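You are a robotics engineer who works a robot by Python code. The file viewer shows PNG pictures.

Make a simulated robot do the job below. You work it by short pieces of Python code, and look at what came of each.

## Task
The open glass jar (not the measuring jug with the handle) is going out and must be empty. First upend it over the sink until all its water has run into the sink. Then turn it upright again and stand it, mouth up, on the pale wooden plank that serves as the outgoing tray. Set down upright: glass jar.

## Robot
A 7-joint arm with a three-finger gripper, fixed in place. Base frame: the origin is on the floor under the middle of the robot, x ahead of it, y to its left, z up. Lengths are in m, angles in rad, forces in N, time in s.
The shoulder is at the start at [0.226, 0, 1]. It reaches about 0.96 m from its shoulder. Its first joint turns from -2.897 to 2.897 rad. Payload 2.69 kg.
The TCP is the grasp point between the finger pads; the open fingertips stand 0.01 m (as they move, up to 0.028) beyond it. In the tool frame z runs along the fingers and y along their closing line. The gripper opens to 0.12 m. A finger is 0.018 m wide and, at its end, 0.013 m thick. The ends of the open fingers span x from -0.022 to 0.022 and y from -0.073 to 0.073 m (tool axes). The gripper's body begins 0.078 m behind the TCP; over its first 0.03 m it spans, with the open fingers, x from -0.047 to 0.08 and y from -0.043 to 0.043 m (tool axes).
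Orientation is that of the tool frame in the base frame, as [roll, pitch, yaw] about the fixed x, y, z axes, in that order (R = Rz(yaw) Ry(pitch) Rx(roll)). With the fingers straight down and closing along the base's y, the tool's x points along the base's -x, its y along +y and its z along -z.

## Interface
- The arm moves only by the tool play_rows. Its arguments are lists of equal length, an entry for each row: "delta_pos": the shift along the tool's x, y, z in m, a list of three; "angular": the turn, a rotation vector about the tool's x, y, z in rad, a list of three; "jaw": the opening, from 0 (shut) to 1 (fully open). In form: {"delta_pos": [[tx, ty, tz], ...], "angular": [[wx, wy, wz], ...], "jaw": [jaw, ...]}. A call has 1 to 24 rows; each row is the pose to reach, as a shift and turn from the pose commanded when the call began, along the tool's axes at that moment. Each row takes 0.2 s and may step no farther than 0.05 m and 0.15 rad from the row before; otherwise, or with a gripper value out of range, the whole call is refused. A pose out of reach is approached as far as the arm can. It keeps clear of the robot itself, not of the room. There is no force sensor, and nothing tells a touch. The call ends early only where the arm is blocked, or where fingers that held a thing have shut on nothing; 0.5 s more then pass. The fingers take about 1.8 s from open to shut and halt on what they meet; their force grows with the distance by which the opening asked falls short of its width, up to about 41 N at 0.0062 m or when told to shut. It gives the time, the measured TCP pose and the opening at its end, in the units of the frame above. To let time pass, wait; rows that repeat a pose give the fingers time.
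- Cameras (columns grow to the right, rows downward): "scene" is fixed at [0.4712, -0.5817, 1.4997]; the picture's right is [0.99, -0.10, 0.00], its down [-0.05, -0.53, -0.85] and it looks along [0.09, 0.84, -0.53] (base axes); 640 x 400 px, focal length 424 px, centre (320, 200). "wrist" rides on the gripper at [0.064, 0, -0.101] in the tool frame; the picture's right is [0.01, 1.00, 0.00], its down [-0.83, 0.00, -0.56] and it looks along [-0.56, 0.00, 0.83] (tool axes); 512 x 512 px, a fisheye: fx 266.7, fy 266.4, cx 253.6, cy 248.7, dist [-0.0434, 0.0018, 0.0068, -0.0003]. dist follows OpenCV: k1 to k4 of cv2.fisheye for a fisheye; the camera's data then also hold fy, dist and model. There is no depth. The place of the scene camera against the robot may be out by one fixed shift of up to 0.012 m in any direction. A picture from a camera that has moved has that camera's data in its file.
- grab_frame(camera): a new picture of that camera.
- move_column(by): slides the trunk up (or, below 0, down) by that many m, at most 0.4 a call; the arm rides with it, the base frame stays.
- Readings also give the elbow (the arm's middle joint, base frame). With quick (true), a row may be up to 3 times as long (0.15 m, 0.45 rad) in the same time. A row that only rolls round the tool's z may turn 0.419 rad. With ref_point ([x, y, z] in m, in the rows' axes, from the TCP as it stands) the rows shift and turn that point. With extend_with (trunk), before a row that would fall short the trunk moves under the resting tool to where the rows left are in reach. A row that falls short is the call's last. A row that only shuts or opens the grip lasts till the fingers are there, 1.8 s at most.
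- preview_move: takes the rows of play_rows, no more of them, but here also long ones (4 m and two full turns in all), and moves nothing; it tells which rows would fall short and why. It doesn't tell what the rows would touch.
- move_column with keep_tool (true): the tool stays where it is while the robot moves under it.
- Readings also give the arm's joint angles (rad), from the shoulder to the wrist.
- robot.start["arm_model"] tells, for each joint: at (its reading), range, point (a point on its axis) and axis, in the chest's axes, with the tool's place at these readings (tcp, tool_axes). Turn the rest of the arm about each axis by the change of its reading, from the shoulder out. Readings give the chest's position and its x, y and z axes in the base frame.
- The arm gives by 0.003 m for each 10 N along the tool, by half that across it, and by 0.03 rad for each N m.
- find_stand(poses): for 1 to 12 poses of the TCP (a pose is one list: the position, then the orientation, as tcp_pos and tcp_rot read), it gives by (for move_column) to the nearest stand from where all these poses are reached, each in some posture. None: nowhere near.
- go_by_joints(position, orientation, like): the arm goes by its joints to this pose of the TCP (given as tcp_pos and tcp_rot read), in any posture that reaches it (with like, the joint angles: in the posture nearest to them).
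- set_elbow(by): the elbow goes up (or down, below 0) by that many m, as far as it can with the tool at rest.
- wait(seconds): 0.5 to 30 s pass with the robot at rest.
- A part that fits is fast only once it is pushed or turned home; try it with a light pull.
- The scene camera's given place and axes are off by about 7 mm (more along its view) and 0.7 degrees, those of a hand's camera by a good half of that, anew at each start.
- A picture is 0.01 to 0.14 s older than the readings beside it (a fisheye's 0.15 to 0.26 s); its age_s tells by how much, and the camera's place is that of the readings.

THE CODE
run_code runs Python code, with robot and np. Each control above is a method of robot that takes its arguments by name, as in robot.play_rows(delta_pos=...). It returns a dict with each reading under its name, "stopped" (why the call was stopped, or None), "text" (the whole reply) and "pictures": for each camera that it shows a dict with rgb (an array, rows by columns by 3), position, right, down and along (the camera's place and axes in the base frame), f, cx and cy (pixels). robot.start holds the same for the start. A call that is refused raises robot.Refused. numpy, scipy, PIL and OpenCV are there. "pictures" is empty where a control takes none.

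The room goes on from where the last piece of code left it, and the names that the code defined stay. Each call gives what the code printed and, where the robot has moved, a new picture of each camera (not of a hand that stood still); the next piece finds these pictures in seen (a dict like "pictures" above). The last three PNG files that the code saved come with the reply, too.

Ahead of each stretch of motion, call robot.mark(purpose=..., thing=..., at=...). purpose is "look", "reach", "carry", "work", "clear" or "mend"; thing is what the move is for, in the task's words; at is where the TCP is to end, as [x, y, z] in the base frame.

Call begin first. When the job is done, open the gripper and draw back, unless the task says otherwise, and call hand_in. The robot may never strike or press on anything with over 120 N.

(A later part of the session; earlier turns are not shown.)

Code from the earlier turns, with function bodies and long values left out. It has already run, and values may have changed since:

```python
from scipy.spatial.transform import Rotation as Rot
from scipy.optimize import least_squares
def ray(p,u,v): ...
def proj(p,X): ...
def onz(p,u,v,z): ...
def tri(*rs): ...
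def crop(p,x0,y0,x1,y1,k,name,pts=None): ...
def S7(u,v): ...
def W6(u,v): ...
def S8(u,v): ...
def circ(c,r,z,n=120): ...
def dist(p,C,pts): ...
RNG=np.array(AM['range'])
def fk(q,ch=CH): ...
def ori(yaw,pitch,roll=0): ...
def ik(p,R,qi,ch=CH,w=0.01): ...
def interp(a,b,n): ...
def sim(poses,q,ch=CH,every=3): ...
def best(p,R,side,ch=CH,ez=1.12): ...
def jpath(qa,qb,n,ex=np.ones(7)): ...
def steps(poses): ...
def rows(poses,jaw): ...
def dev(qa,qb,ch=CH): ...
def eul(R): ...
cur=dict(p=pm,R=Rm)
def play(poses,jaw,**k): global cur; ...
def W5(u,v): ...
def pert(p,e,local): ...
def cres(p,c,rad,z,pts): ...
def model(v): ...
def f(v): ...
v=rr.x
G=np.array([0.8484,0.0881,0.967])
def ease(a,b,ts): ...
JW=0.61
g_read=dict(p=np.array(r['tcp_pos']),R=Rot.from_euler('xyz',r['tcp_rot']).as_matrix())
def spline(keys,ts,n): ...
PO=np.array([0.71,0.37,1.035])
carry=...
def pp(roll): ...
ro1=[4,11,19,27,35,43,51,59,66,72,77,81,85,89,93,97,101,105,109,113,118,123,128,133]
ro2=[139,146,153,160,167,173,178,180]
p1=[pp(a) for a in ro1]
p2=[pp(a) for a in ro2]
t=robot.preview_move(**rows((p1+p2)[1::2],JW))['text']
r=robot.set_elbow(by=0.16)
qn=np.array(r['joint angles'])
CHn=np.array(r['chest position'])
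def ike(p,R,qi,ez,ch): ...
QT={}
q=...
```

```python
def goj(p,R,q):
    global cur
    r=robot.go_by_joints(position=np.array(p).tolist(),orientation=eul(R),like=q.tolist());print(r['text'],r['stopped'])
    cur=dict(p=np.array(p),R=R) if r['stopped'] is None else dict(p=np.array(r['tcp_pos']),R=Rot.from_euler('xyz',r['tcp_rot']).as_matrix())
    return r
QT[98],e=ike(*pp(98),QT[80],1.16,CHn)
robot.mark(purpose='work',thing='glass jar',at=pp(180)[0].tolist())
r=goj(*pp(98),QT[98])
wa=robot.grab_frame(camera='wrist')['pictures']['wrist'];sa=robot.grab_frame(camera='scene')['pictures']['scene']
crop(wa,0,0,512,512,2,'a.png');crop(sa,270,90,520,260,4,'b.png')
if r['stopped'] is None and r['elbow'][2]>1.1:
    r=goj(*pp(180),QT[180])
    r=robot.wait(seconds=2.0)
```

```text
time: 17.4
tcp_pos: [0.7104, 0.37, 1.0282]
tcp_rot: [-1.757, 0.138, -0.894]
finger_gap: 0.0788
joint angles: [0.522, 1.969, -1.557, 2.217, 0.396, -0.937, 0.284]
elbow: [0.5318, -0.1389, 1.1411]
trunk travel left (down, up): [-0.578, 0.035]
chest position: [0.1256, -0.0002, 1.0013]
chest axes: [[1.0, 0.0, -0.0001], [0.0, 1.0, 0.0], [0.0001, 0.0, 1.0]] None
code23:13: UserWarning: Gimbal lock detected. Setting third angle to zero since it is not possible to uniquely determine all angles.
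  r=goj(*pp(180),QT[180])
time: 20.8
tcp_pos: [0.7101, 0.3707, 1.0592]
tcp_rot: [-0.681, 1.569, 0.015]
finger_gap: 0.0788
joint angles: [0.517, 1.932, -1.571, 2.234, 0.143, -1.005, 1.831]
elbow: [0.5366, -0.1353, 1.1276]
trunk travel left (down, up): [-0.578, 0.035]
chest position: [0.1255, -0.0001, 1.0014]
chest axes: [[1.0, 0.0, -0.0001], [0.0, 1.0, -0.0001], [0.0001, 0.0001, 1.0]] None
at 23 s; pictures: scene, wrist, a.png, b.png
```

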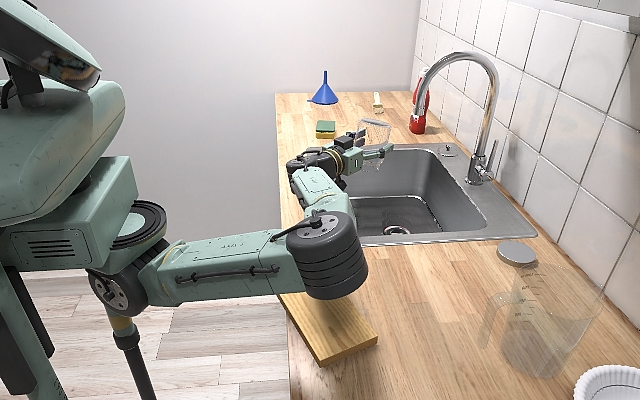

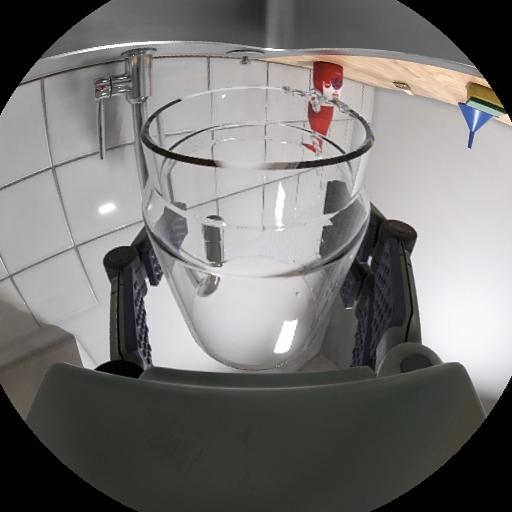

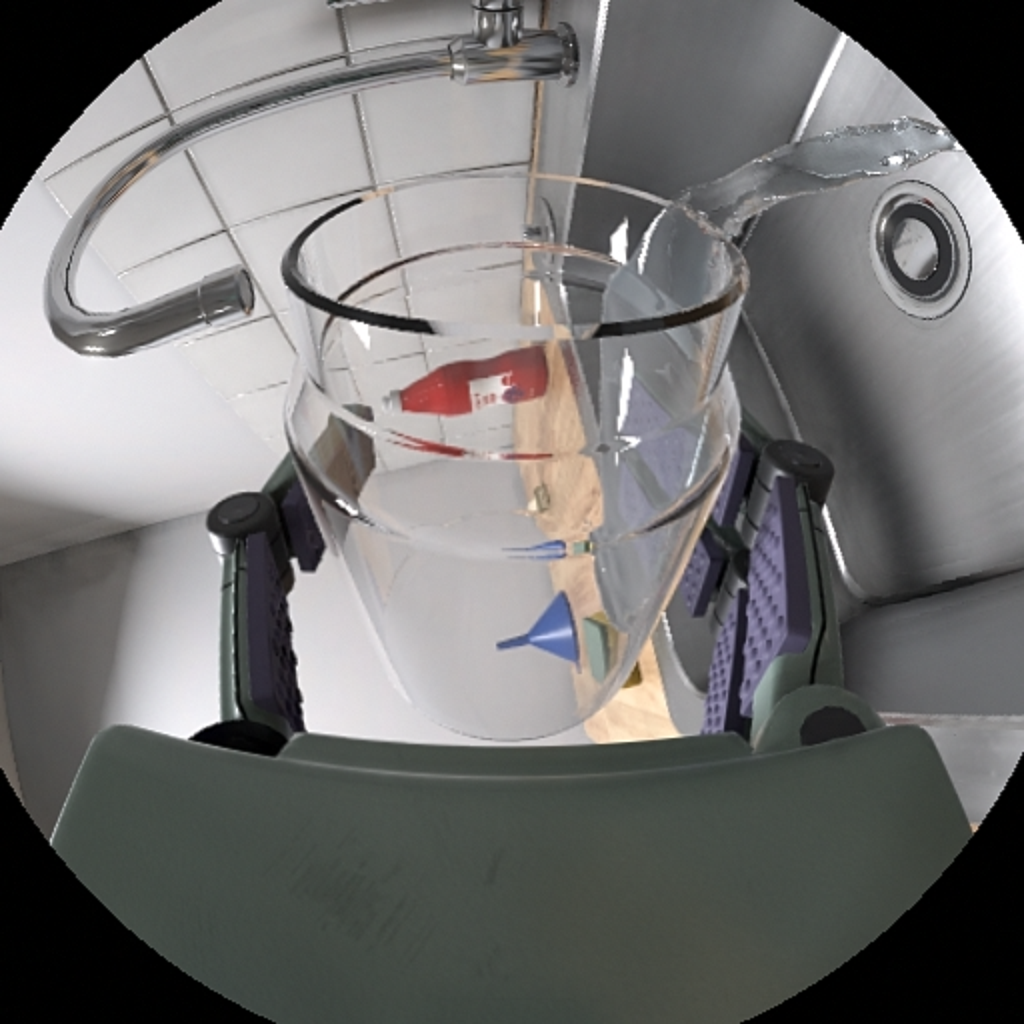

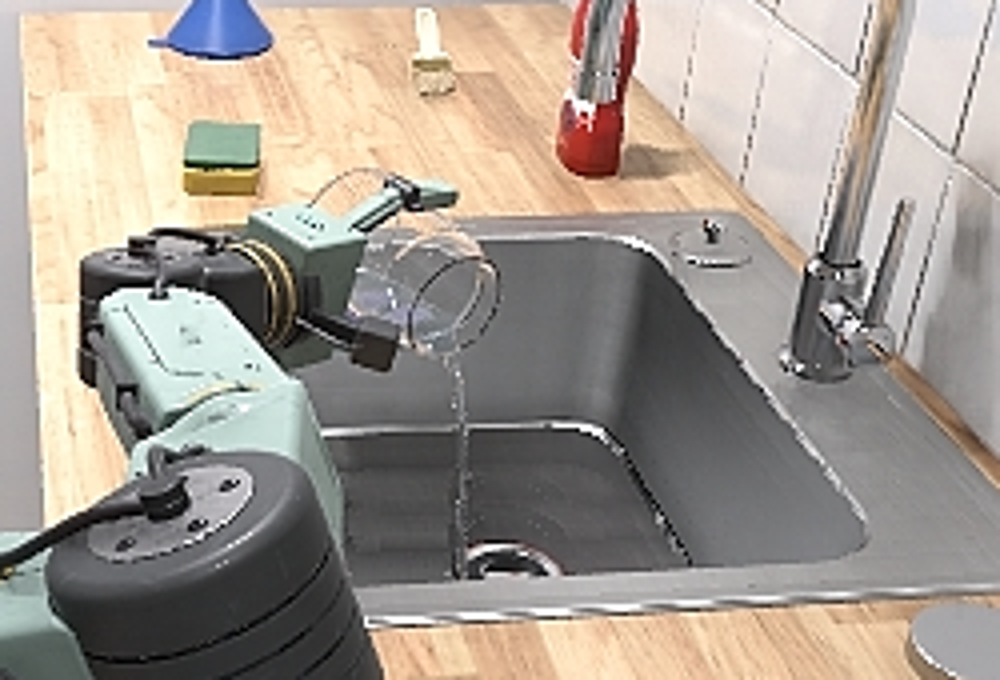

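```python
r=robot.wait(seconds=1.5)
wb=robot.grab_frame(camera='wrist')['pictures']['wrist'];crop(wb,100,40,420,390,3,'a.png')
qn=np.array(r['joint angles']);CHn=np.array(r['chest position'])
sn=pert(seen['scene'],v[6:12],0)
C=np.array([onz(sn,*S7(*q),0.931) for q in [(443,253),(91,375),(429,919),(832,745)]]);print(C,C.mean(0))
for top,bt in [((429,919),(430,968)),((832,745),(827,793))]:
    T=onz(sn,*S7(*top),0.931);o,d=ray(sn,*S7(*bt));print('thick',0.931-(o+d*(T[1]-o[1])/d[1])[2])
crop(sn,260,230,400,380,7,'b.png',C)
up=g_read['R'].T@np.array([0,0,1.])
PL=np.array([*(C.mean(0)[:2]+[0.003,-0.005]),0.967+0.019]);Rp=ori(72,15)
U=np.array([0.70,0.29,1.05]);Ru=ori(52,15)
qu,e=ike(U,Ru,np.array([0.7,2,-1.5,2.2,0.5,-0.7,-1.5]),1.17,CHn);print(qu,e)
A=PL+[0,0,0.04]
qa,e=ike(A,Rp,np.array([2,2,-1.5,2.3,0.1,0.9,-1.6]),1.17,CHn);print(qa,e)
for a_,b_ in ((qn,qu),(qu,qa)):
    print(dev(a_,b_,CHn))
    for t in np.linspace(0,1,9):
        p,R,P=fk(a_+(b_-a_)*t,CHn);print(p.round(3),'tilt %.0f'%np.degrees(np.arccos(np.clip((R@up)[2],-1,1))),P[3].round(2),P[5].round(2))
```

```text
[[ 0.5567  0.0758  0.931 ]
 [ 0.4539  0.0347  0.931 ]
 [ 0.5272 -0.151   0.931 ]
 [ 0.629  -0.1121  0.931 ]] [ 0.5417 -0.0382  0.931 ]
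thick 0.01730208593933713
thick 0.01716336036700894
[ 0.9046  2.0456 -1.4423  2.2669  0.6255 -0.4298 -1.6447] 1.4435915495554812e-06
[ 2.0002  2.0539 -1.5279  2.2654  0.2664  0.9971 -1.7286] 4.764449097444326e-07
(np.float64(0.013), np.float64(0.004))
[0.71 0.37 1.06] tilt 165 [ 0.54 -0.14  1.13] [0.53 0.22 1.06]
[0.713 0.36  1.056] tilt 151 [ 0.53 -0.15  1.13] [0.54 0.21 1.07]
[0.715 0.349 1.052] tilt 130 [ 0.52 -0.16  1.14] [0.54 0.19 1.07]
[0.716 0.339 1.049] tilt 108 [ 0.51 -0.18  1.14] [0.55 0.18 1.08]
[0.715 0.329 1.047] tilt 86 [ 0.5  -0.19  1.15] [0.55 0.16 1.09]
[0.713 0.319 1.046] tilt 64 [ 0.49 -0.2   1.15] [0.55 0.15 1.09]
[0.709 0.309 1.046] tilt 42 [ 0.47 -0.21  1.16] [0.56 0.14 1.1 ]
[0.705 0.299 1.047] tilt 21 [ 0.46 -0.22  1.16] [0.56 0.12 1.11]
[0.7  0.29 1.05] tilt 0 [ 0.45 -0.23  1.17] [0.56 0.11 1.11]
(np.float64(0.059), np.float64(0.0))
[0.7  0.29 1.05] tilt 0 [ 0.45 -0.23  1.17] [0.56 0.11 1.11]
[0.706 0.249 1.051] tilt 1 [ 0.42 -0.26  1.17] [0.57 0.06 1.11]
[0.705 0.205 1.051] tilt 2 [ 0.38 -0.28  1.17] [0.58 0.01 1.1 ]
[0.697 0.161 1.05 ] tilt 2 [ 0.34 -0.3   1.17] [ 0.58 -0.04  1.1 ]
[0.681 0.116 1.047] tilt 3 [ 0.3  -0.31  1.17] [ 0.57 -0.09  1.1 ]
[0.657 0.072 1.042] tilt 3 [ 0.25 -0.32  1.17] [ 0.56 -0.13  1.1 ]
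[0.626 0.031 1.037] tilt 2 [ 0.21 -0.32  1.17] [ 0.54 -0.18  1.09]
[ 0.589 -0.008  1.031] tilt 1 [ 0.17 -0.31  1.17] [ 0.51 -0.22  1.09]
[ 0.545 -0.043  1.026] tilt 0 [ 0.13 -0.3   1.17] [ 0.47 -0.26  1.09]
at 24 s; pictures: scene, wrist, a.png, b.png
```

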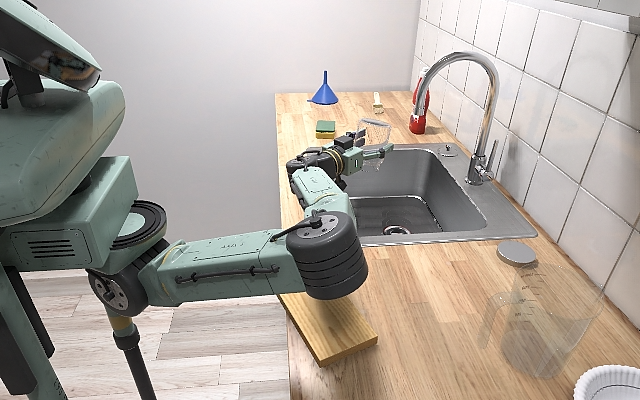

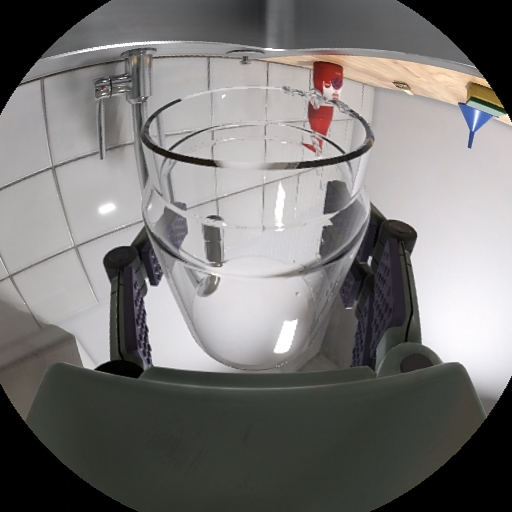

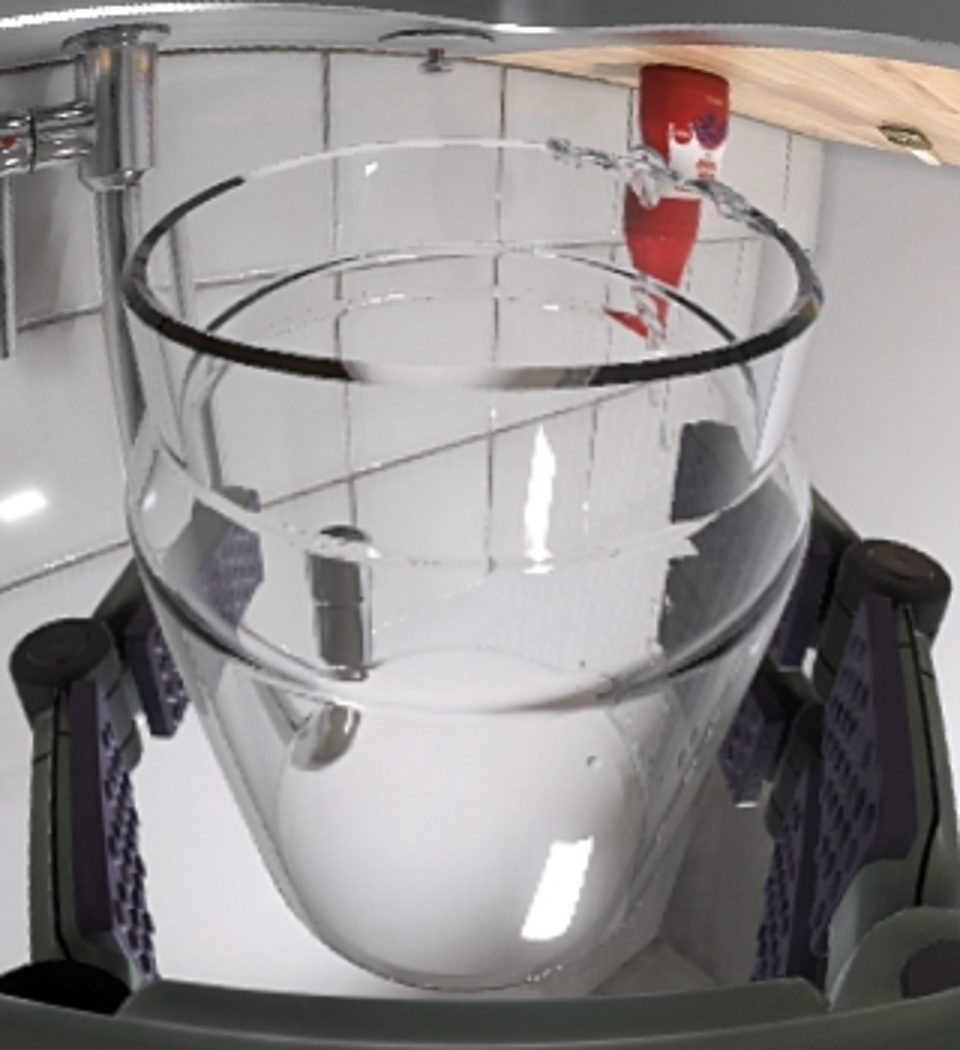

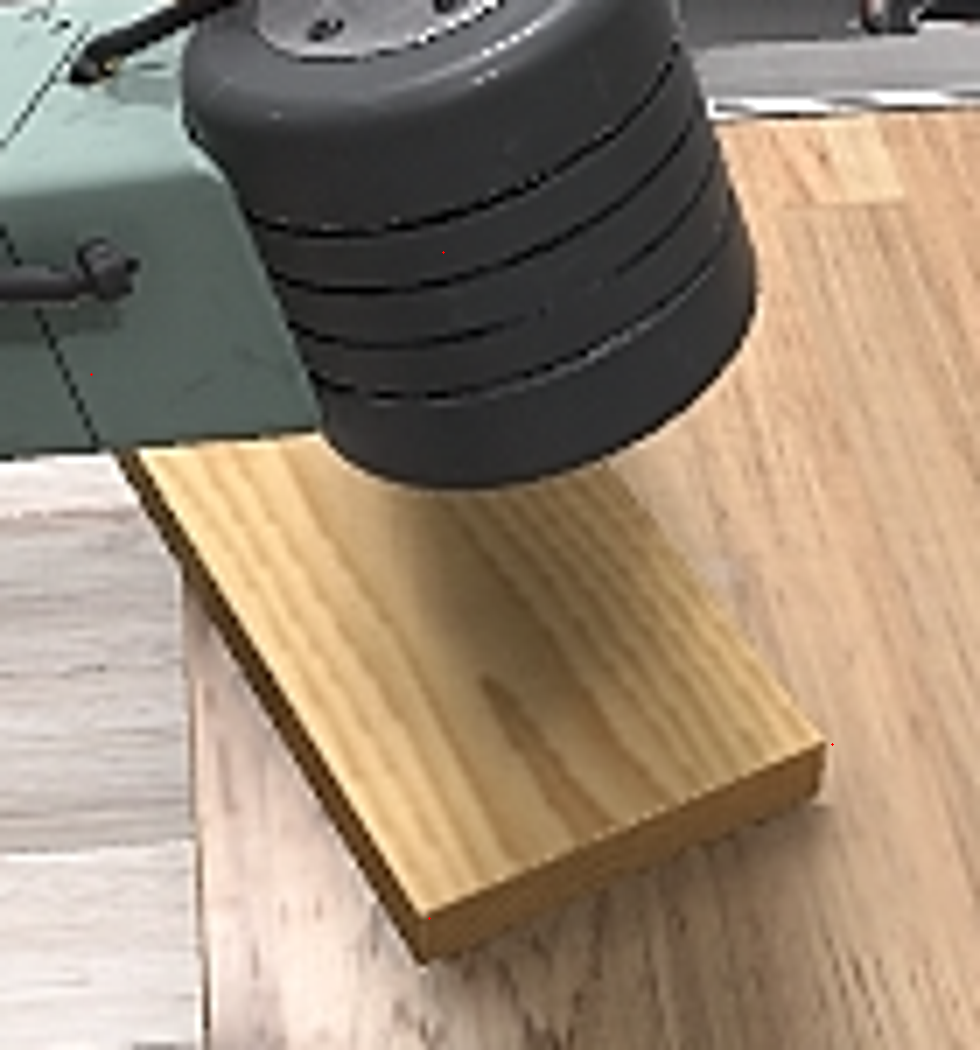

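```python
PL=np.array([0.5425,-0.039,0.967+0.018]);A=PL+[0,0,0.035]
qa,e=ike(A,Rp,qa,1.15,CHn);print(qa,e)
robot.mark(purpose='work',thing='glass jar',at=U.tolist())
r=goj(U,Ru,qu)
if r['stopped'] is None and r['elbow'][2]>1.09:
    w5=robot.grab_frame(camera='wrist')['pictures']['wrist'];crop(w5,0,0,512,512,2,'a.png')
    robot.mark(purpose='carry',thing='glass jar',at=PL.tolist())
    r=goj(A,Rp,qa)
```

```text
[ 1.9975  1.9905 -1.5115  2.2838  0.1966  0.9676 -1.6698] 2.1850670983704835e-07
Traceback (most recent call last):
  File "code25", line 5, in <module>
    r=goj(U,Ru,qu)
  File "code23", line 4, in goj
    r=robot.go_by_joints(position=np.array(p).tolist(),orientation=eul(R),like=q.tolist());print(r['text'],r['stopped'])
Refused: it found no way there; nothing moved
at 24 s; pictures: scene, wrist
```

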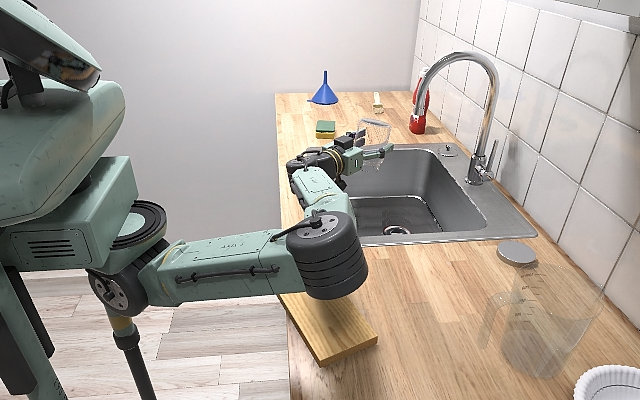

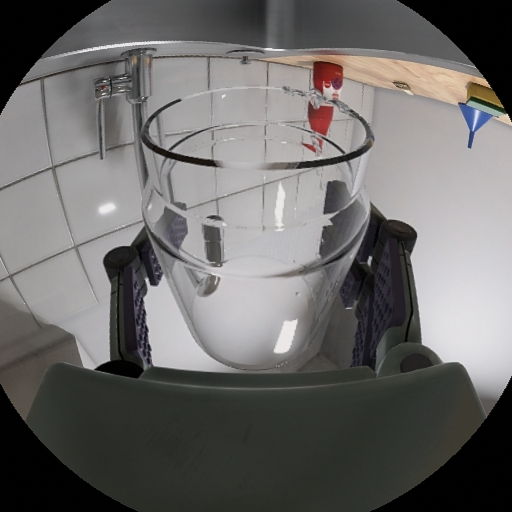

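```python
qh=(qn+qu)/2;ph,Rh,_=fk(qh,CHn)
qh,e=ike(ph,Rh,qh,1.17,CHn)
robot.mark(purpose='work',thing='glass jar',at=U.tolist())
r=goj(ph,Rh,qh)
if r['stopped'] is None and r['elbow'][2]>1.09:
    r=goj(U,Ru,qu)
```

```text
time: 26.6
tcp_pos: [0.7136, 0.3283, 1.0463]
tcp_rot: [-1.739, -0.033, -0.787]
finger_gap: 0.0788
joint angles: [0.712, 2.021, -1.518, 2.255, 0.367, -0.714, 0.141]
elbow: [0.4942, -0.1862, 1.1577]
trunk travel left (down, up): [-0.578, 0.035]
chest position: [0.1257, -0.0001, 1.0012]
chest axes: [[1.0, 0.0, -0.0003], [0.0, 1.0, -0.0001], [0.0003, 0.0001, 1.0]] None
time: 29.0
tcp_pos: [0.7013, 0.2904, 1.0494]
tcp_rot: [3.14, -1.308, 0.907]
finger_gap: 0.0788
joint angles: [0.908, 2.07, -1.449, 2.265, 0.602, -0.421, -1.602]
elbow: [0.4455, -0.2279, 1.1763]
trunk travel left (down, up): [-0.578, 0.035]
chest position: [0.1256, -0.0001, 1.0012]
chest axes: [[1.0, 0.0, -0.0001], [0.0, 1.0, -0.0001], [0.0001, 0.0001, 1.0]] None
at 29 s; pictures: scene, wrist
```

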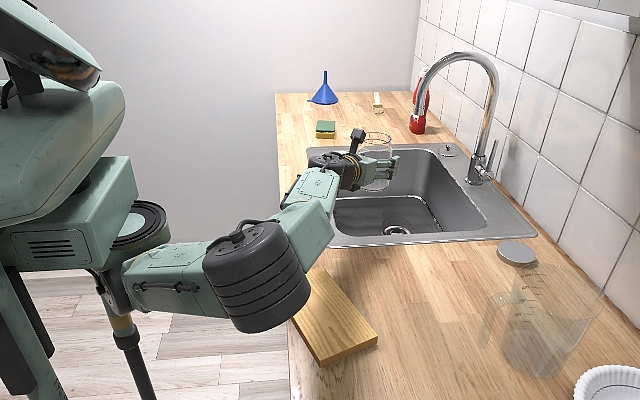

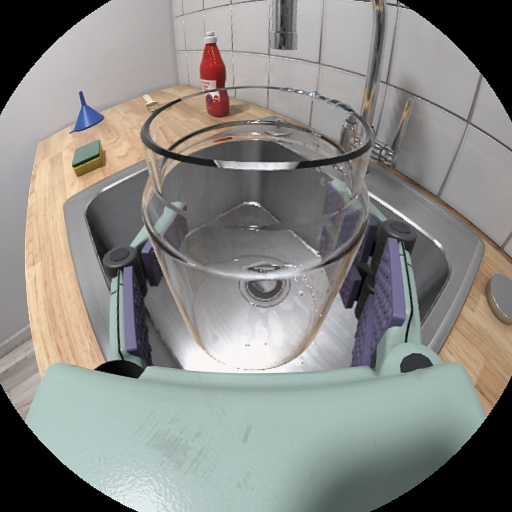

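```python
robot.mark(purpose='carry',thing='glass jar',at=PL.tolist())
r=goj(A,Rp,qa)
w6=pert(robot.grab_frame(camera='wrist')['pictures']['wrist'],v[12:18],1)
edge=np.vstack([np.linspace(C[i],C[(i+1)%4],40) for i in range(4)])
Rn=Rot.from_euler('xyz',r['tcp_rot']).as_matrix();pn=np.array(r['tcp_pos'])
def held(X): return (X-g_read['p'])@g_read['R']@Rn.T+pn
crop(w6,40,40,480,400,3,'a.png',np.vstack([edge,held(circ(v[:2],v[2],v[5])),held(circ(v[:2],v[3],v[5]+v[4]))]))
print(held(np.array([[*v[:2],v[5]]])),Rn@up)
```

```text
Traceback (most recent call last):
  File "code27", line 3, in <module>
    r=goj(A,Rp,qa)
  File "code23", line 4, in goj
    r=robot.go_by_joints(position=np.array(p).tolist(),orientation=eul(R),like=q.tolist());print(r['text'],r['stopped'])
Refused: it found no way there; nothing moved
at 29 s; pictures: scene, wrist
```

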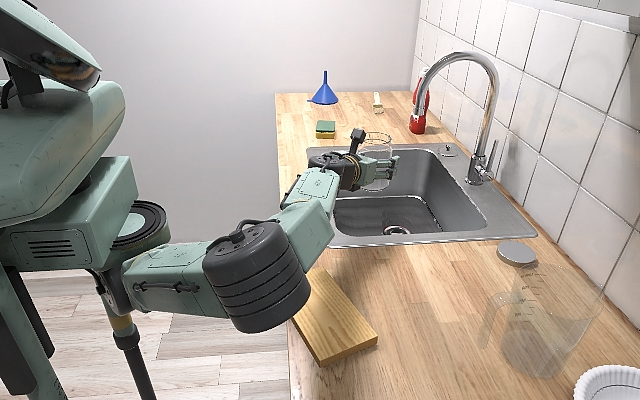

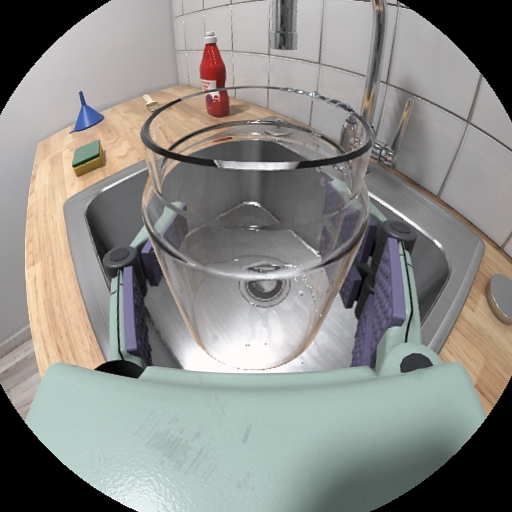

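```python
qn=np.array(r['joint angles'])
Rp=ori(78,15)
qa,e=ike(A,Rp,np.array([1.9,1.65,-1.5,2.2,-0.2,1.0,-1.3]),1.02,CHn);print(qa,e)
for t in np.linspace(0,1,9):
    q=qn+(qa-qn)*t;p,R,P=fk(q,CHn);print(q.round(2),p.round(3),'tilt %.0f'%np.degrees(np.arccos(np.clip((R@up)[2],-1,1))),P[3].round(2),P[5].round(2))
ps=interp((cur['p'],cur['R']),(A,Rp),12)
sim(ps,qn,CHn,2)
fh=Rp[:,2]*[1,1,0];fh/=np.linalg.norm(fh)
print(robot.preview_move(**rows(ps+[(PL,Rp),(PL-fh*0.11+[0,0,0.05],Rp)],JW))['text'])
```

```text
[ 1.8749  1.6012 -1.3527  2.2187 -0.2341  1.0768 -1.2391] 3.4930751470437437e-07
[ 0.91  2.07 -1.45  2.26  0.6  -0.42 -1.6 ] [0.701 0.289 1.051] tilt 0 [ 0.45 -0.23  1.18] [0.56 0.11 1.11]
[ 1.03  2.01 -1.44  2.26  0.5  -0.23 -1.56] [0.703 0.257 1.065] tilt 5 [ 0.42 -0.26  1.16] [0.57 0.06 1.11]
[ 1.15  1.95 -1.42  2.25  0.39 -0.05 -1.51] [0.697 0.221 1.076] tilt 8 [ 0.39 -0.29  1.14] [0.58 0.02 1.11]
[ 1.27  1.89 -1.41  2.25  0.29  0.14 -1.47] [0.685 0.18  1.082] tilt 10 [ 0.36 -0.31  1.12] [ 0.58 -0.03  1.1 ]
[ 1.39  1.84 -1.4   2.24  0.18  0.33 -1.42] [0.667 0.137 1.082] tilt 11 [ 0.32 -0.33  1.1 ] [ 0.58 -0.08  1.1 ]
[ 1.51  1.78 -1.39  2.24  0.08  0.52 -1.38] [0.642 0.093 1.076] tilt 10 [ 0.28 -0.35  1.08] [ 0.57 -0.13  1.1 ]
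[ 1.63  1.72 -1.38  2.23 -0.03  0.7  -1.33] [0.613 0.049 1.063] tilt 8 [ 0.24 -0.36  1.06] [ 0.55 -0.18  1.09]
[ 1.75  1.66 -1.36  2.22 -0.13  0.89 -1.28] [0.58  0.004 1.044] tilt 5 [ 0.19 -0.36  1.04] [ 0.53 -0.22  1.09]
[ 1.87  1.6  -1.35  2.22 -0.23  1.08 -1.24] [ 0.543 -0.039  1.02 ] tilt 0 [ 0.15 -0.35  1.02] [ 0.5  -0.26  1.08]
1 [0.674 0.235 1.045] [ 1.14  2.06 -1.42  2.35  0.59 -0.21 -1.65] err 0.000 elb [ 0.389 -0.271  1.176] wr [0.548 0.046 1.106]
3 [0.648 0.18  1.04 ] [ 1.37  2.08 -1.41  2.4   0.56  0.05 -1.69] err 0.000 elb [ 0.323 -0.299  1.181] wr [ 0.536 -0.018  1.101]
5 [0.621 0.126 1.035] [ 1.57  2.09 -1.43  2.41  0.5   0.32 -1.7 ] err 0.000 elb [ 0.26  -0.31   1.184] wr [ 0.525 -0.081  1.096]
7 [0.595 0.071 1.03 ] [ 1.74  2.09 -1.47  2.38  0.41  0.59 -1.72] err 0.000 elb [ 0.209 -0.313  1.182] wr [ 0.515 -0.142  1.091]
9 [0.569 0.016 1.025] [ 1.85  2.07 -1.52  2.31  0.33  0.84 -1.73] err 0.000 elb [ 0.172 -0.312  1.176] wr [ 0.505 -0.202  1.086]
11 [ 0.542 -0.039  1.02 ] [ 1.93  2.05 -1.57  2.22  0.24  1.08 -1.75] err 0.000 elb [ 0.148 -0.312  1.168] wr [ 0.495 -0.261  1.081]
would fall short: row 5, 6, 7, 8, 9, 10, 11, 12, 13, 14 (row 5: joint 7 at its end (1 is at the shoulder); short by 0.01 m and 0.017 rad; another posture of the arm reaches the last pose; with extend_with the robot looks for a place from which the rows are in reach)
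at 29 s; pictures: scene, wrist
```

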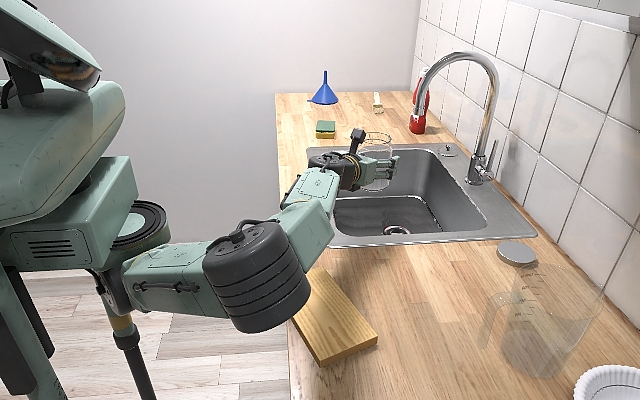

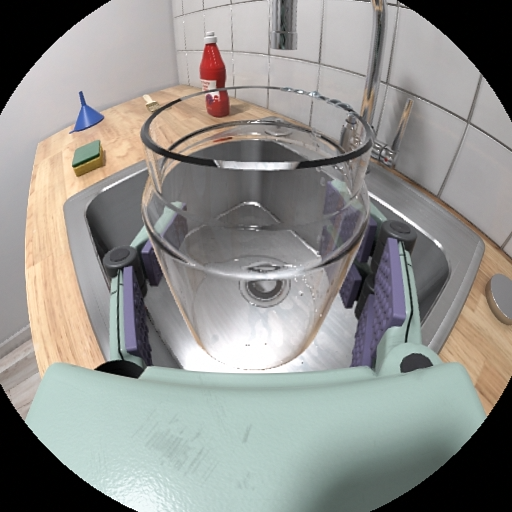

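```python
robot.mark(purpose='carry',thing='glass jar',at=PL.tolist())
ok=False
for ez in (1.02,0.98):
    qa,e=ike(A,Rp,qa,ez,CHn)
    try:
        r=goj(A,Rp,qa);ok=True;break
    except robot.Refused as ex: print(ez,ex)
if ok:
    w6=pert(robot.grab_frame(camera='wrist')['pictures']['wrist'],v[12:18],1)
    edge=np.vstack([np.linspace(C[i],C[(i+1)%4],40) for i in range(4)])
    Rn=Rot.from_euler('xyz',r['tcp_rot']).as_matrix();pn=np.array(r['tcp_pos'])
    def held(X): return (X-g_read['p'])@g_read['R']@Rn.T+pn
    crop(w6,40,40,480,400,3,'a.png',np.vstack([edge,held(circ(v[:2],v[2],v[5])),held(circ(v[:2],v[3],v[5]+v[4]))]))
    print(held(np.array([[*v[:2],v[5]]])),Rn@up)
```

```text
1.02 it found no way there; nothing moved
0.98 it found no way there; nothing moved
at 29 s; pictures: scene, wrist
```

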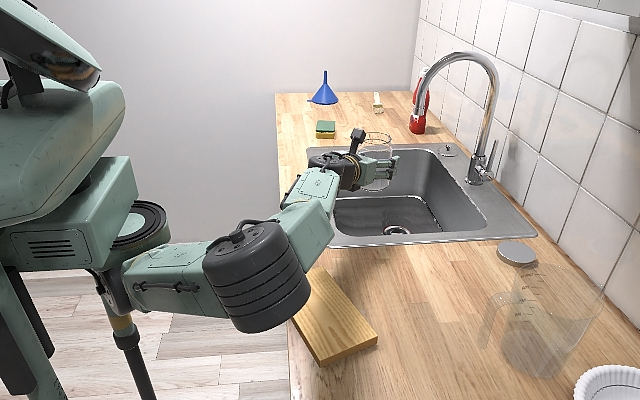

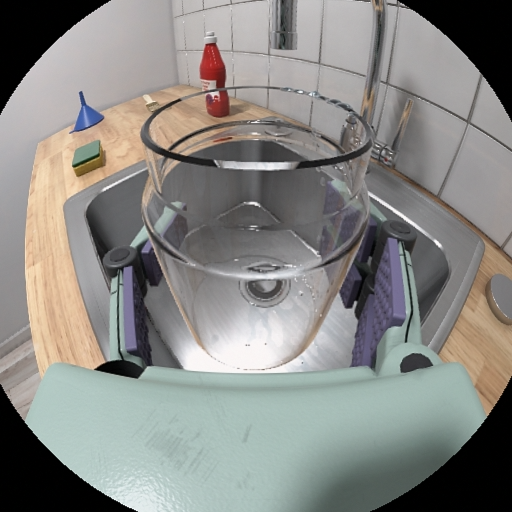

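```python
for yaw in (50,60,70,80,90,105,120):
    print(yaw,robot.find_stand(poses=[list(PL)+eul(ori(yaw,15))])['text'])
for yaw in (65,78,95,110):
  for ez in (1.15,1.08,1.02,0.95):
    R_=ori(yaw,15);q_,e=ike(A,R_,np.array([1.9,1.65,-1.5,2.2,-0.2,1.0,-1.3]),ez,CHn)
    ps=[fk(q,CHn)[:2] for q in jpath(qn,q_,14)]
    print(yaw,ez,q_.round(2),robot.preview_move(**rows(ps+[(PL,R_)],JW))['text'][:200])
```

```text
50 by: 0.0
60 by: 0.0
70 by: 0.0
80 by: 0.0
90 by: 0.0
105 by: 0.0
120 by: 0.0
65 1.15 [ 2.08  1.99 -1.48  2.36  0.21  0.85 -1.65] would fall short: row 6, 7, 8, 9, 10, 11, 12, 13, 14, 15 (row 6: joint 7 at its end (1 is at the shoulder); short by 0.009 m and 0.0 rad; another posture of the arm reaches the last pose; with extend_
65 1.08 [ 2.05  1.77 -1.4   2.36 -0.07  0.83 -1.36] every row is in reach
65 1.02 [ 2.01  1.6  -1.33  2.36 -0.3   0.87 -1.12] every row is in reach
65 0.95 [ 1.95  1.4  -1.23  2.36 -0.54  0.95 -0.88] every row is in reach
78 1.15 [ 1.92  1.99 -1.54  2.22  0.18  1.07 -1.69] every row is in reach
78 1.08 [ 1.91  1.78 -1.44  2.22 -0.05  1.05 -1.44] every row is in reach
78 1.02 [ 1.87  1.6  -1.35  2.22 -0.23  1.08 -1.24] every row is in reach
78 0.95 [ 1.82  1.4  -1.24  2.22 -0.44  1.15 -1.01] every row is in reach
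95 1.15 [ 1.72  2.   -1.62  2.04  0.15  1.33 -1.75] every row is in reach
95 1.08 [ 1.71  1.78 -1.48  2.04 -0.04  1.32 -1.52] every row is in reach
95 1.02 [ 1.69  1.6  -1.38  2.04 -0.19  1.34 -1.34] every row is in reach
95 0.95 [ 1.63  1.4  -1.24  2.04 -0.37  1.4  -1.13] every row is in reach
110 1.15 [ 1.53  2.01 -1.68  1.9   0.12  1.56 -1.8 ] every row is in reach
110 1.08 [ 1.54  1.79 -1.52  1.9  -0.04  1.55 -1.58] every row is in reach
110 1.02 [ 1.52  1.6  -1.39  1.9  -0.17  1.57 -1.4 ] every row is in reach
110 0.95 [ 1.46  1.39 -1.23  1.9  -0.32  1.62 -1.19] every row is in reach
at 29 s; pictures: scene, wrist
```

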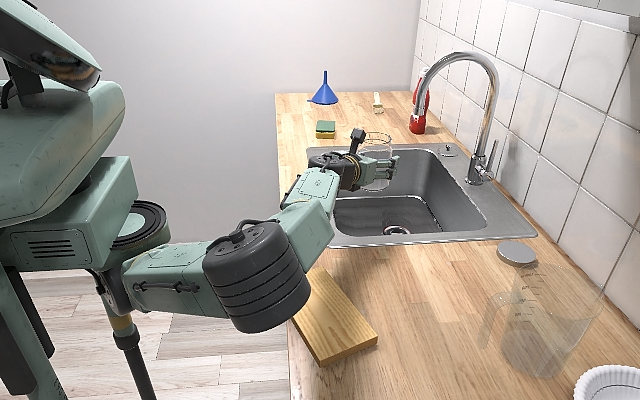

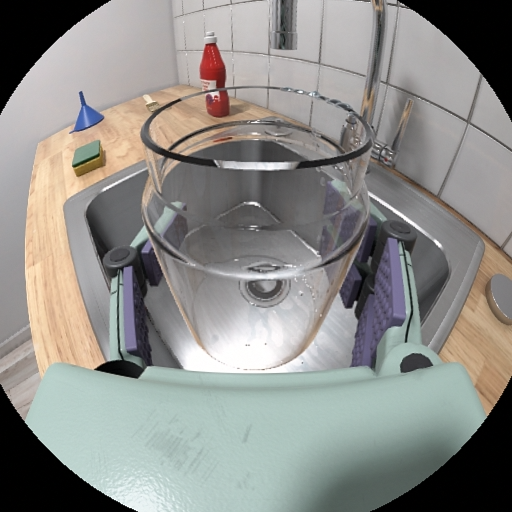

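```python
Rp=ori(80,15)
qa,e=ike(A+[0,0,0.01],Rp,np.array([1.9,1.78,-1.44,2.2,0,1.0,-1.4]),1.08,CHn)
robot.mark(purpose='carry',thing='glass jar',at=PL.tolist())
for t in (0.88,0.75,0.62,0.5):
    q_=qn+(qa-qn)*t;p_,R_,P=fk(q_,CHn);print(t,q_.round(2),p_,P[3])
    try:
        r=goj(p_,R_,q_);break
    except robot.Refused as ex: print(ex)
```

```text
0.88 [ 1.77  1.81 -1.42  2.2   0.04  0.91 -1.45] [0.5825 0.0016 1.0458] [ 0.1924 -0.3487  1.0922]
it found no way there; nothing moved
0.75 [ 1.64  1.85 -1.42  2.21  0.12  0.71 -1.47] [0.62   0.0469 1.0597] [ 0.237  -0.3464  1.1053]
it found no way there; nothing moved
0.62 [ 1.51  1.89 -1.43  2.22  0.2   0.52 -1.49] [0.6511 0.0928 1.0691] [ 0.2804 -0.338   1.1183]
time: 30.9
tcp_pos: [0.6519, 0.0944, 1.0687]
tcp_rot: [-3.136, -1.434, 1.226]
finger_gap: 0.0788
joint angles: [1.508, 1.854, -1.414, 2.22, 0.126, 0.511, -1.424]
elbow: [0.2787, -0.3402, 1.1066]
trunk travel left (down, up): [-0.578, 0.035]
chest position: [0.1261, -0.0005, 1.0018]
chest axes: [[1.0, -0.0001, -0.0002], [0.0001, 1.0, -0.0001], [0.0002, 0.0001, 1.0]] None
at 31 s; pictures: scene, wrist
```

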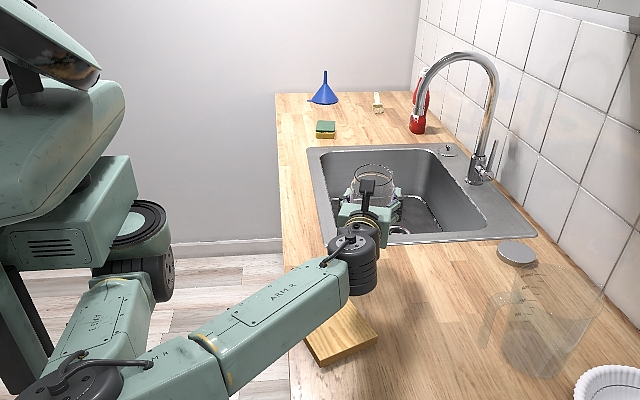

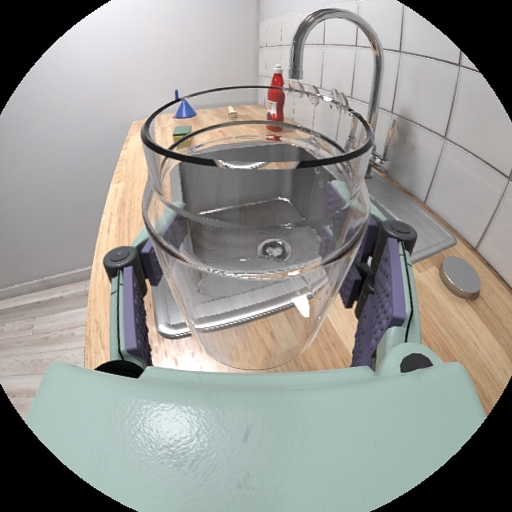

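```python
qn=np.array(r['joint angles'])
Rp=ori(82,15)
fh=Rp[:,2]*[1,1,0];fh/=np.linalg.norm(fh)
A=PL+[0,0,0.03]
ps=ease((cur['p'],cur['R']),(A,Rp),[0.08,0.24,0.42,0.6,0.77,0.91,1])
print(steps(ps).max(0))
rest=[(PL,Rp),(PL-fh*0.05+[0,0,0.02],Rp),(PL-fh*0.1+[0,0,0.05],Rp),(PL-fh*0.14+[0,0,0.11],Rp)]
sim(ps+rest,qn,CHn,2)
print(robot.preview_move(**rows(ps+rest,JW))['text'])
```

```text
[0.0323 0.0423]
1 [0.625 0.061 1.056] [ 1.61  1.84 -1.42  2.23  0.1   0.65 -1.44] err 0.000 elb [ 0.248 -0.346  1.103] wr [ 0.559 -0.161  1.095]
3 [0.586 0.014 1.037] [ 1.74  1.83 -1.45  2.22  0.05  0.87 -1.47] err 0.000 elb [ 0.201 -0.348  1.097] wr [ 0.536 -0.211  1.086]
5 [ 0.552 -0.027  1.02 ] [ 1.84  1.82 -1.47  2.19  0.    1.06 -1.5 ] err 0.000 elb [ 0.167 -0.345  1.092] wr [ 0.516 -0.252  1.078]
7 [ 0.542 -0.039  0.985] [ 1.86  1.78 -1.55  2.19 -0.06  1.09 -1.55] err 0.000 elb [ 0.16  -0.348  1.077] wr [ 0.511 -0.264  1.046]
9 [ 0.529 -0.138  1.035] [ 1.93  1.81 -1.48  1.95 -0.01  1.41 -1.53] err 0.000 elb [ 0.136 -0.339  1.089] wr [ 0.497 -0.363  1.096]
10 [ 0.523 -0.178  1.095] [ 1.93  1.86 -1.4   1.79  0.06  1.56 -1.47] err 0.000 elb [ 0.139 -0.334  1.111] wr [ 0.491 -0.403  1.156]
every row is in reach
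at 31 s; pictures: scene, wrist
```

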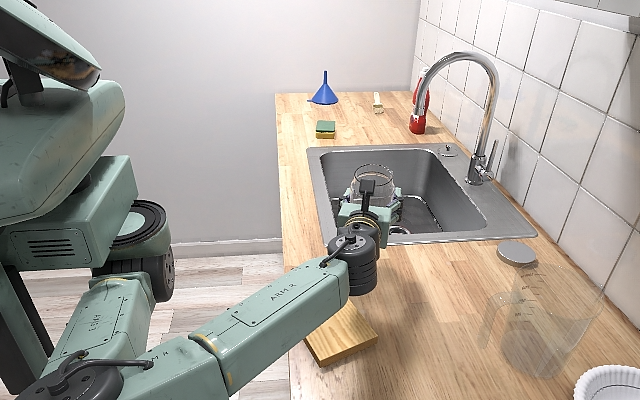

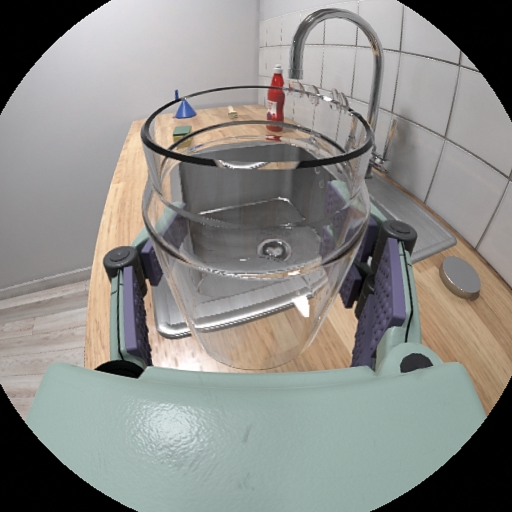

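```python
robot.mark(purpose='carry',thing='glass jar',at=PL.tolist())
r=play(ps,JW)
w6=pert(robot.grab_frame(camera='wrist')['pictures']['wrist'],v[12:18],1)
s6=pert(robot.grab_frame(camera='scene')['pictures']['scene'],v[6:12],0)
edge=np.vstack([np.linspace(C[i],C[(i+1)%4],40) for i in range(4)])
Rn=Rot.from_euler('xyz',r['tcp_rot']).as_matrix();pn=np.array(r['tcp_pos'])
def held(X): return (X-g_read['p'])@g_read['R']@Rn.T+pn
ov=np.vstack([edge,held(circ(v[:2],v[2],v[5])),held(circ(v[:2],v[3],v[5]+v[4]))])
crop(w6,40,40,480,400,3,'a.png',ov);crop(s6,240,200,420,390,6,'b.png',ov)
print(held(np.array([[*v[:2],v[5]]])),Rn@up)
```

```text
time: 32.9
tcp_pos: [0.5421, -0.0387, 1.0144]
tcp_rot: [3.137, -1.305, 1.432]
finger_gap: 0.0788
joint angles: [1.866, 1.806, -1.48, 2.182, -0.021, 1.112, -1.508]
elbow: [0.1588, -0.3459, 1.0872]
joints allow a turn about the tool's z of: [0.349, -2.618]
trunk travel left (down, up): [-0.578, 0.035]
chest position: [0.1262, -0.0004, 1.0017]
chest axes: [[1.0, 0.0, -0.0002], [0.0, 1.0, -0.0001], [0.0002, 0.0001, 1.0]]
err [-0.0004  0.0003 -0.0006] [-0.0041 -0.0006 -0.0036]
[[ 0.5416 -0.0413  0.9603]] [-0.001   0.0062  1.    ]
at 33 s; pictures: scene, wrist, a.png, b.png
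```

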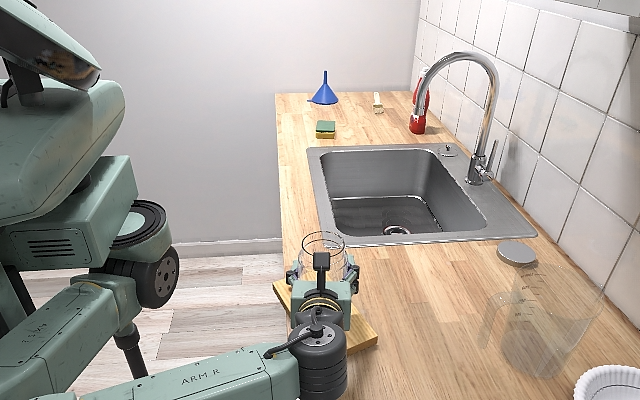

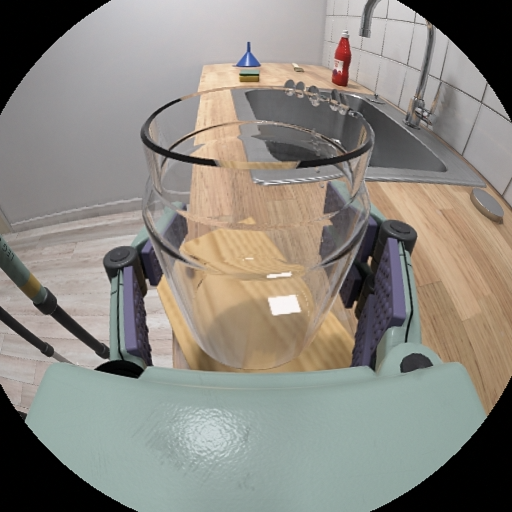

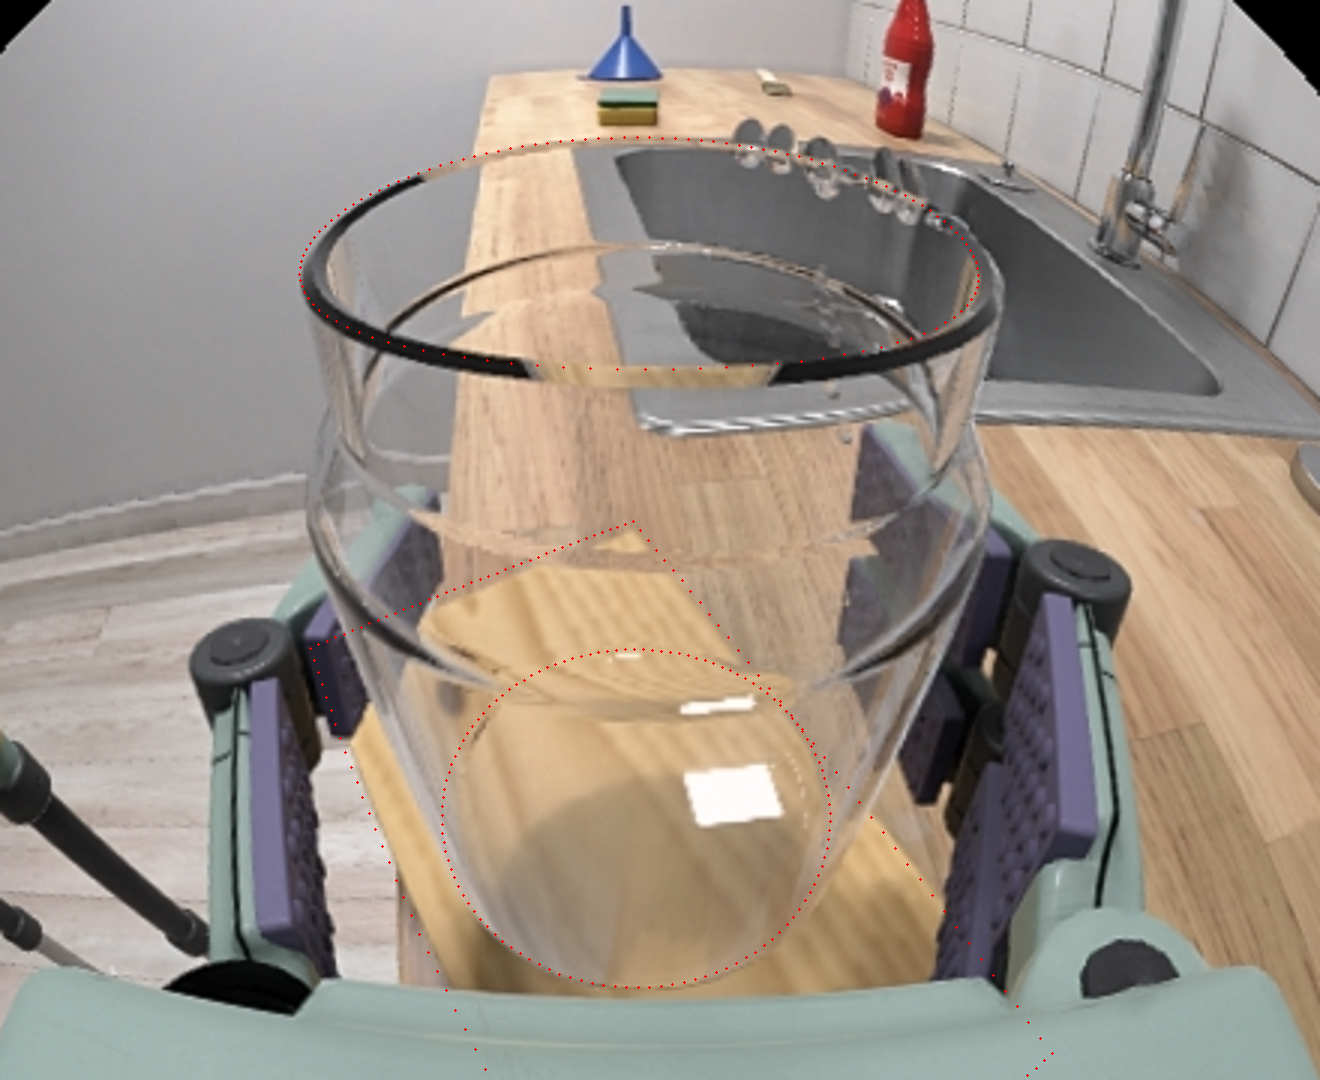

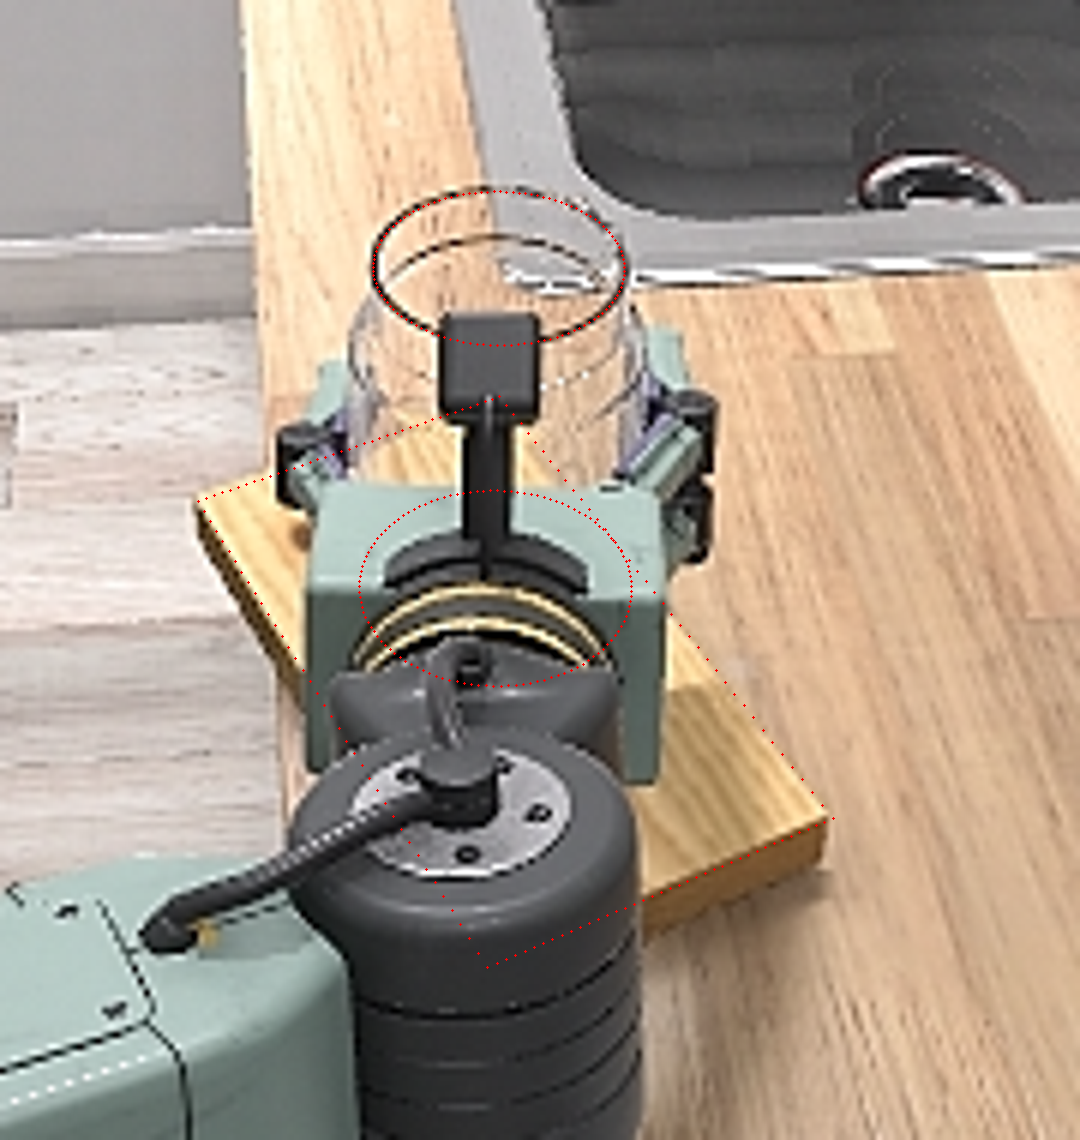

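```python
PL=np.array([0.5432,-0.0385,0.9838])
robot.mark(purpose='carry',thing='glass jar',at=PL.tolist())
r=play(ease((cur['p'],cur['R']),(PL,Rp),[0.25,0.55,0.76,0.88,0.95,1]),JW)
w7=pert(robot.grab_frame(camera='wrist')['pictures']['wrist'],v[12:18],1)
Rn=Rot.from_euler('xyz',r['tcp_rot']).as_matrix();pn=np.array(r['tcp_pos'])
ov=np.vstack([edge,held(circ(v[:2],v[2],v[5])),held(circ(v[:2],v[3],v[5]+v[4]))])
crop(w7,40,40,480,400,3,'a.png',ov)
```

```text
time: 34.3
tcp_pos: [0.5428, -0.0387, 0.9856]
tcp_rot: [-3.141, -1.309, 1.429]
finger_gap: 0.0788
joint angles: [1.857, 1.778, -1.548, 2.194, -0.059, 1.089, -1.55]
elbow: [0.161, -0.3464, 1.0771]
joints allow a turn about the tool's z of: [0.524, -2.443]
trunk travel left (down, up): [-0.578, 0.035]
chest position: [0.1259, -0.0005, 1.0013]
chest axes: [[1.0, 0.0, 0.0001], [0.0, 1.0, 0.0], [-0.0001, 0.0, 1.0]]
err [-0.0004 -0.0002  0.0018] [ 0.      0.0002 -0.0016]
at 34 s; pictures: scene, wrist, a.png
```

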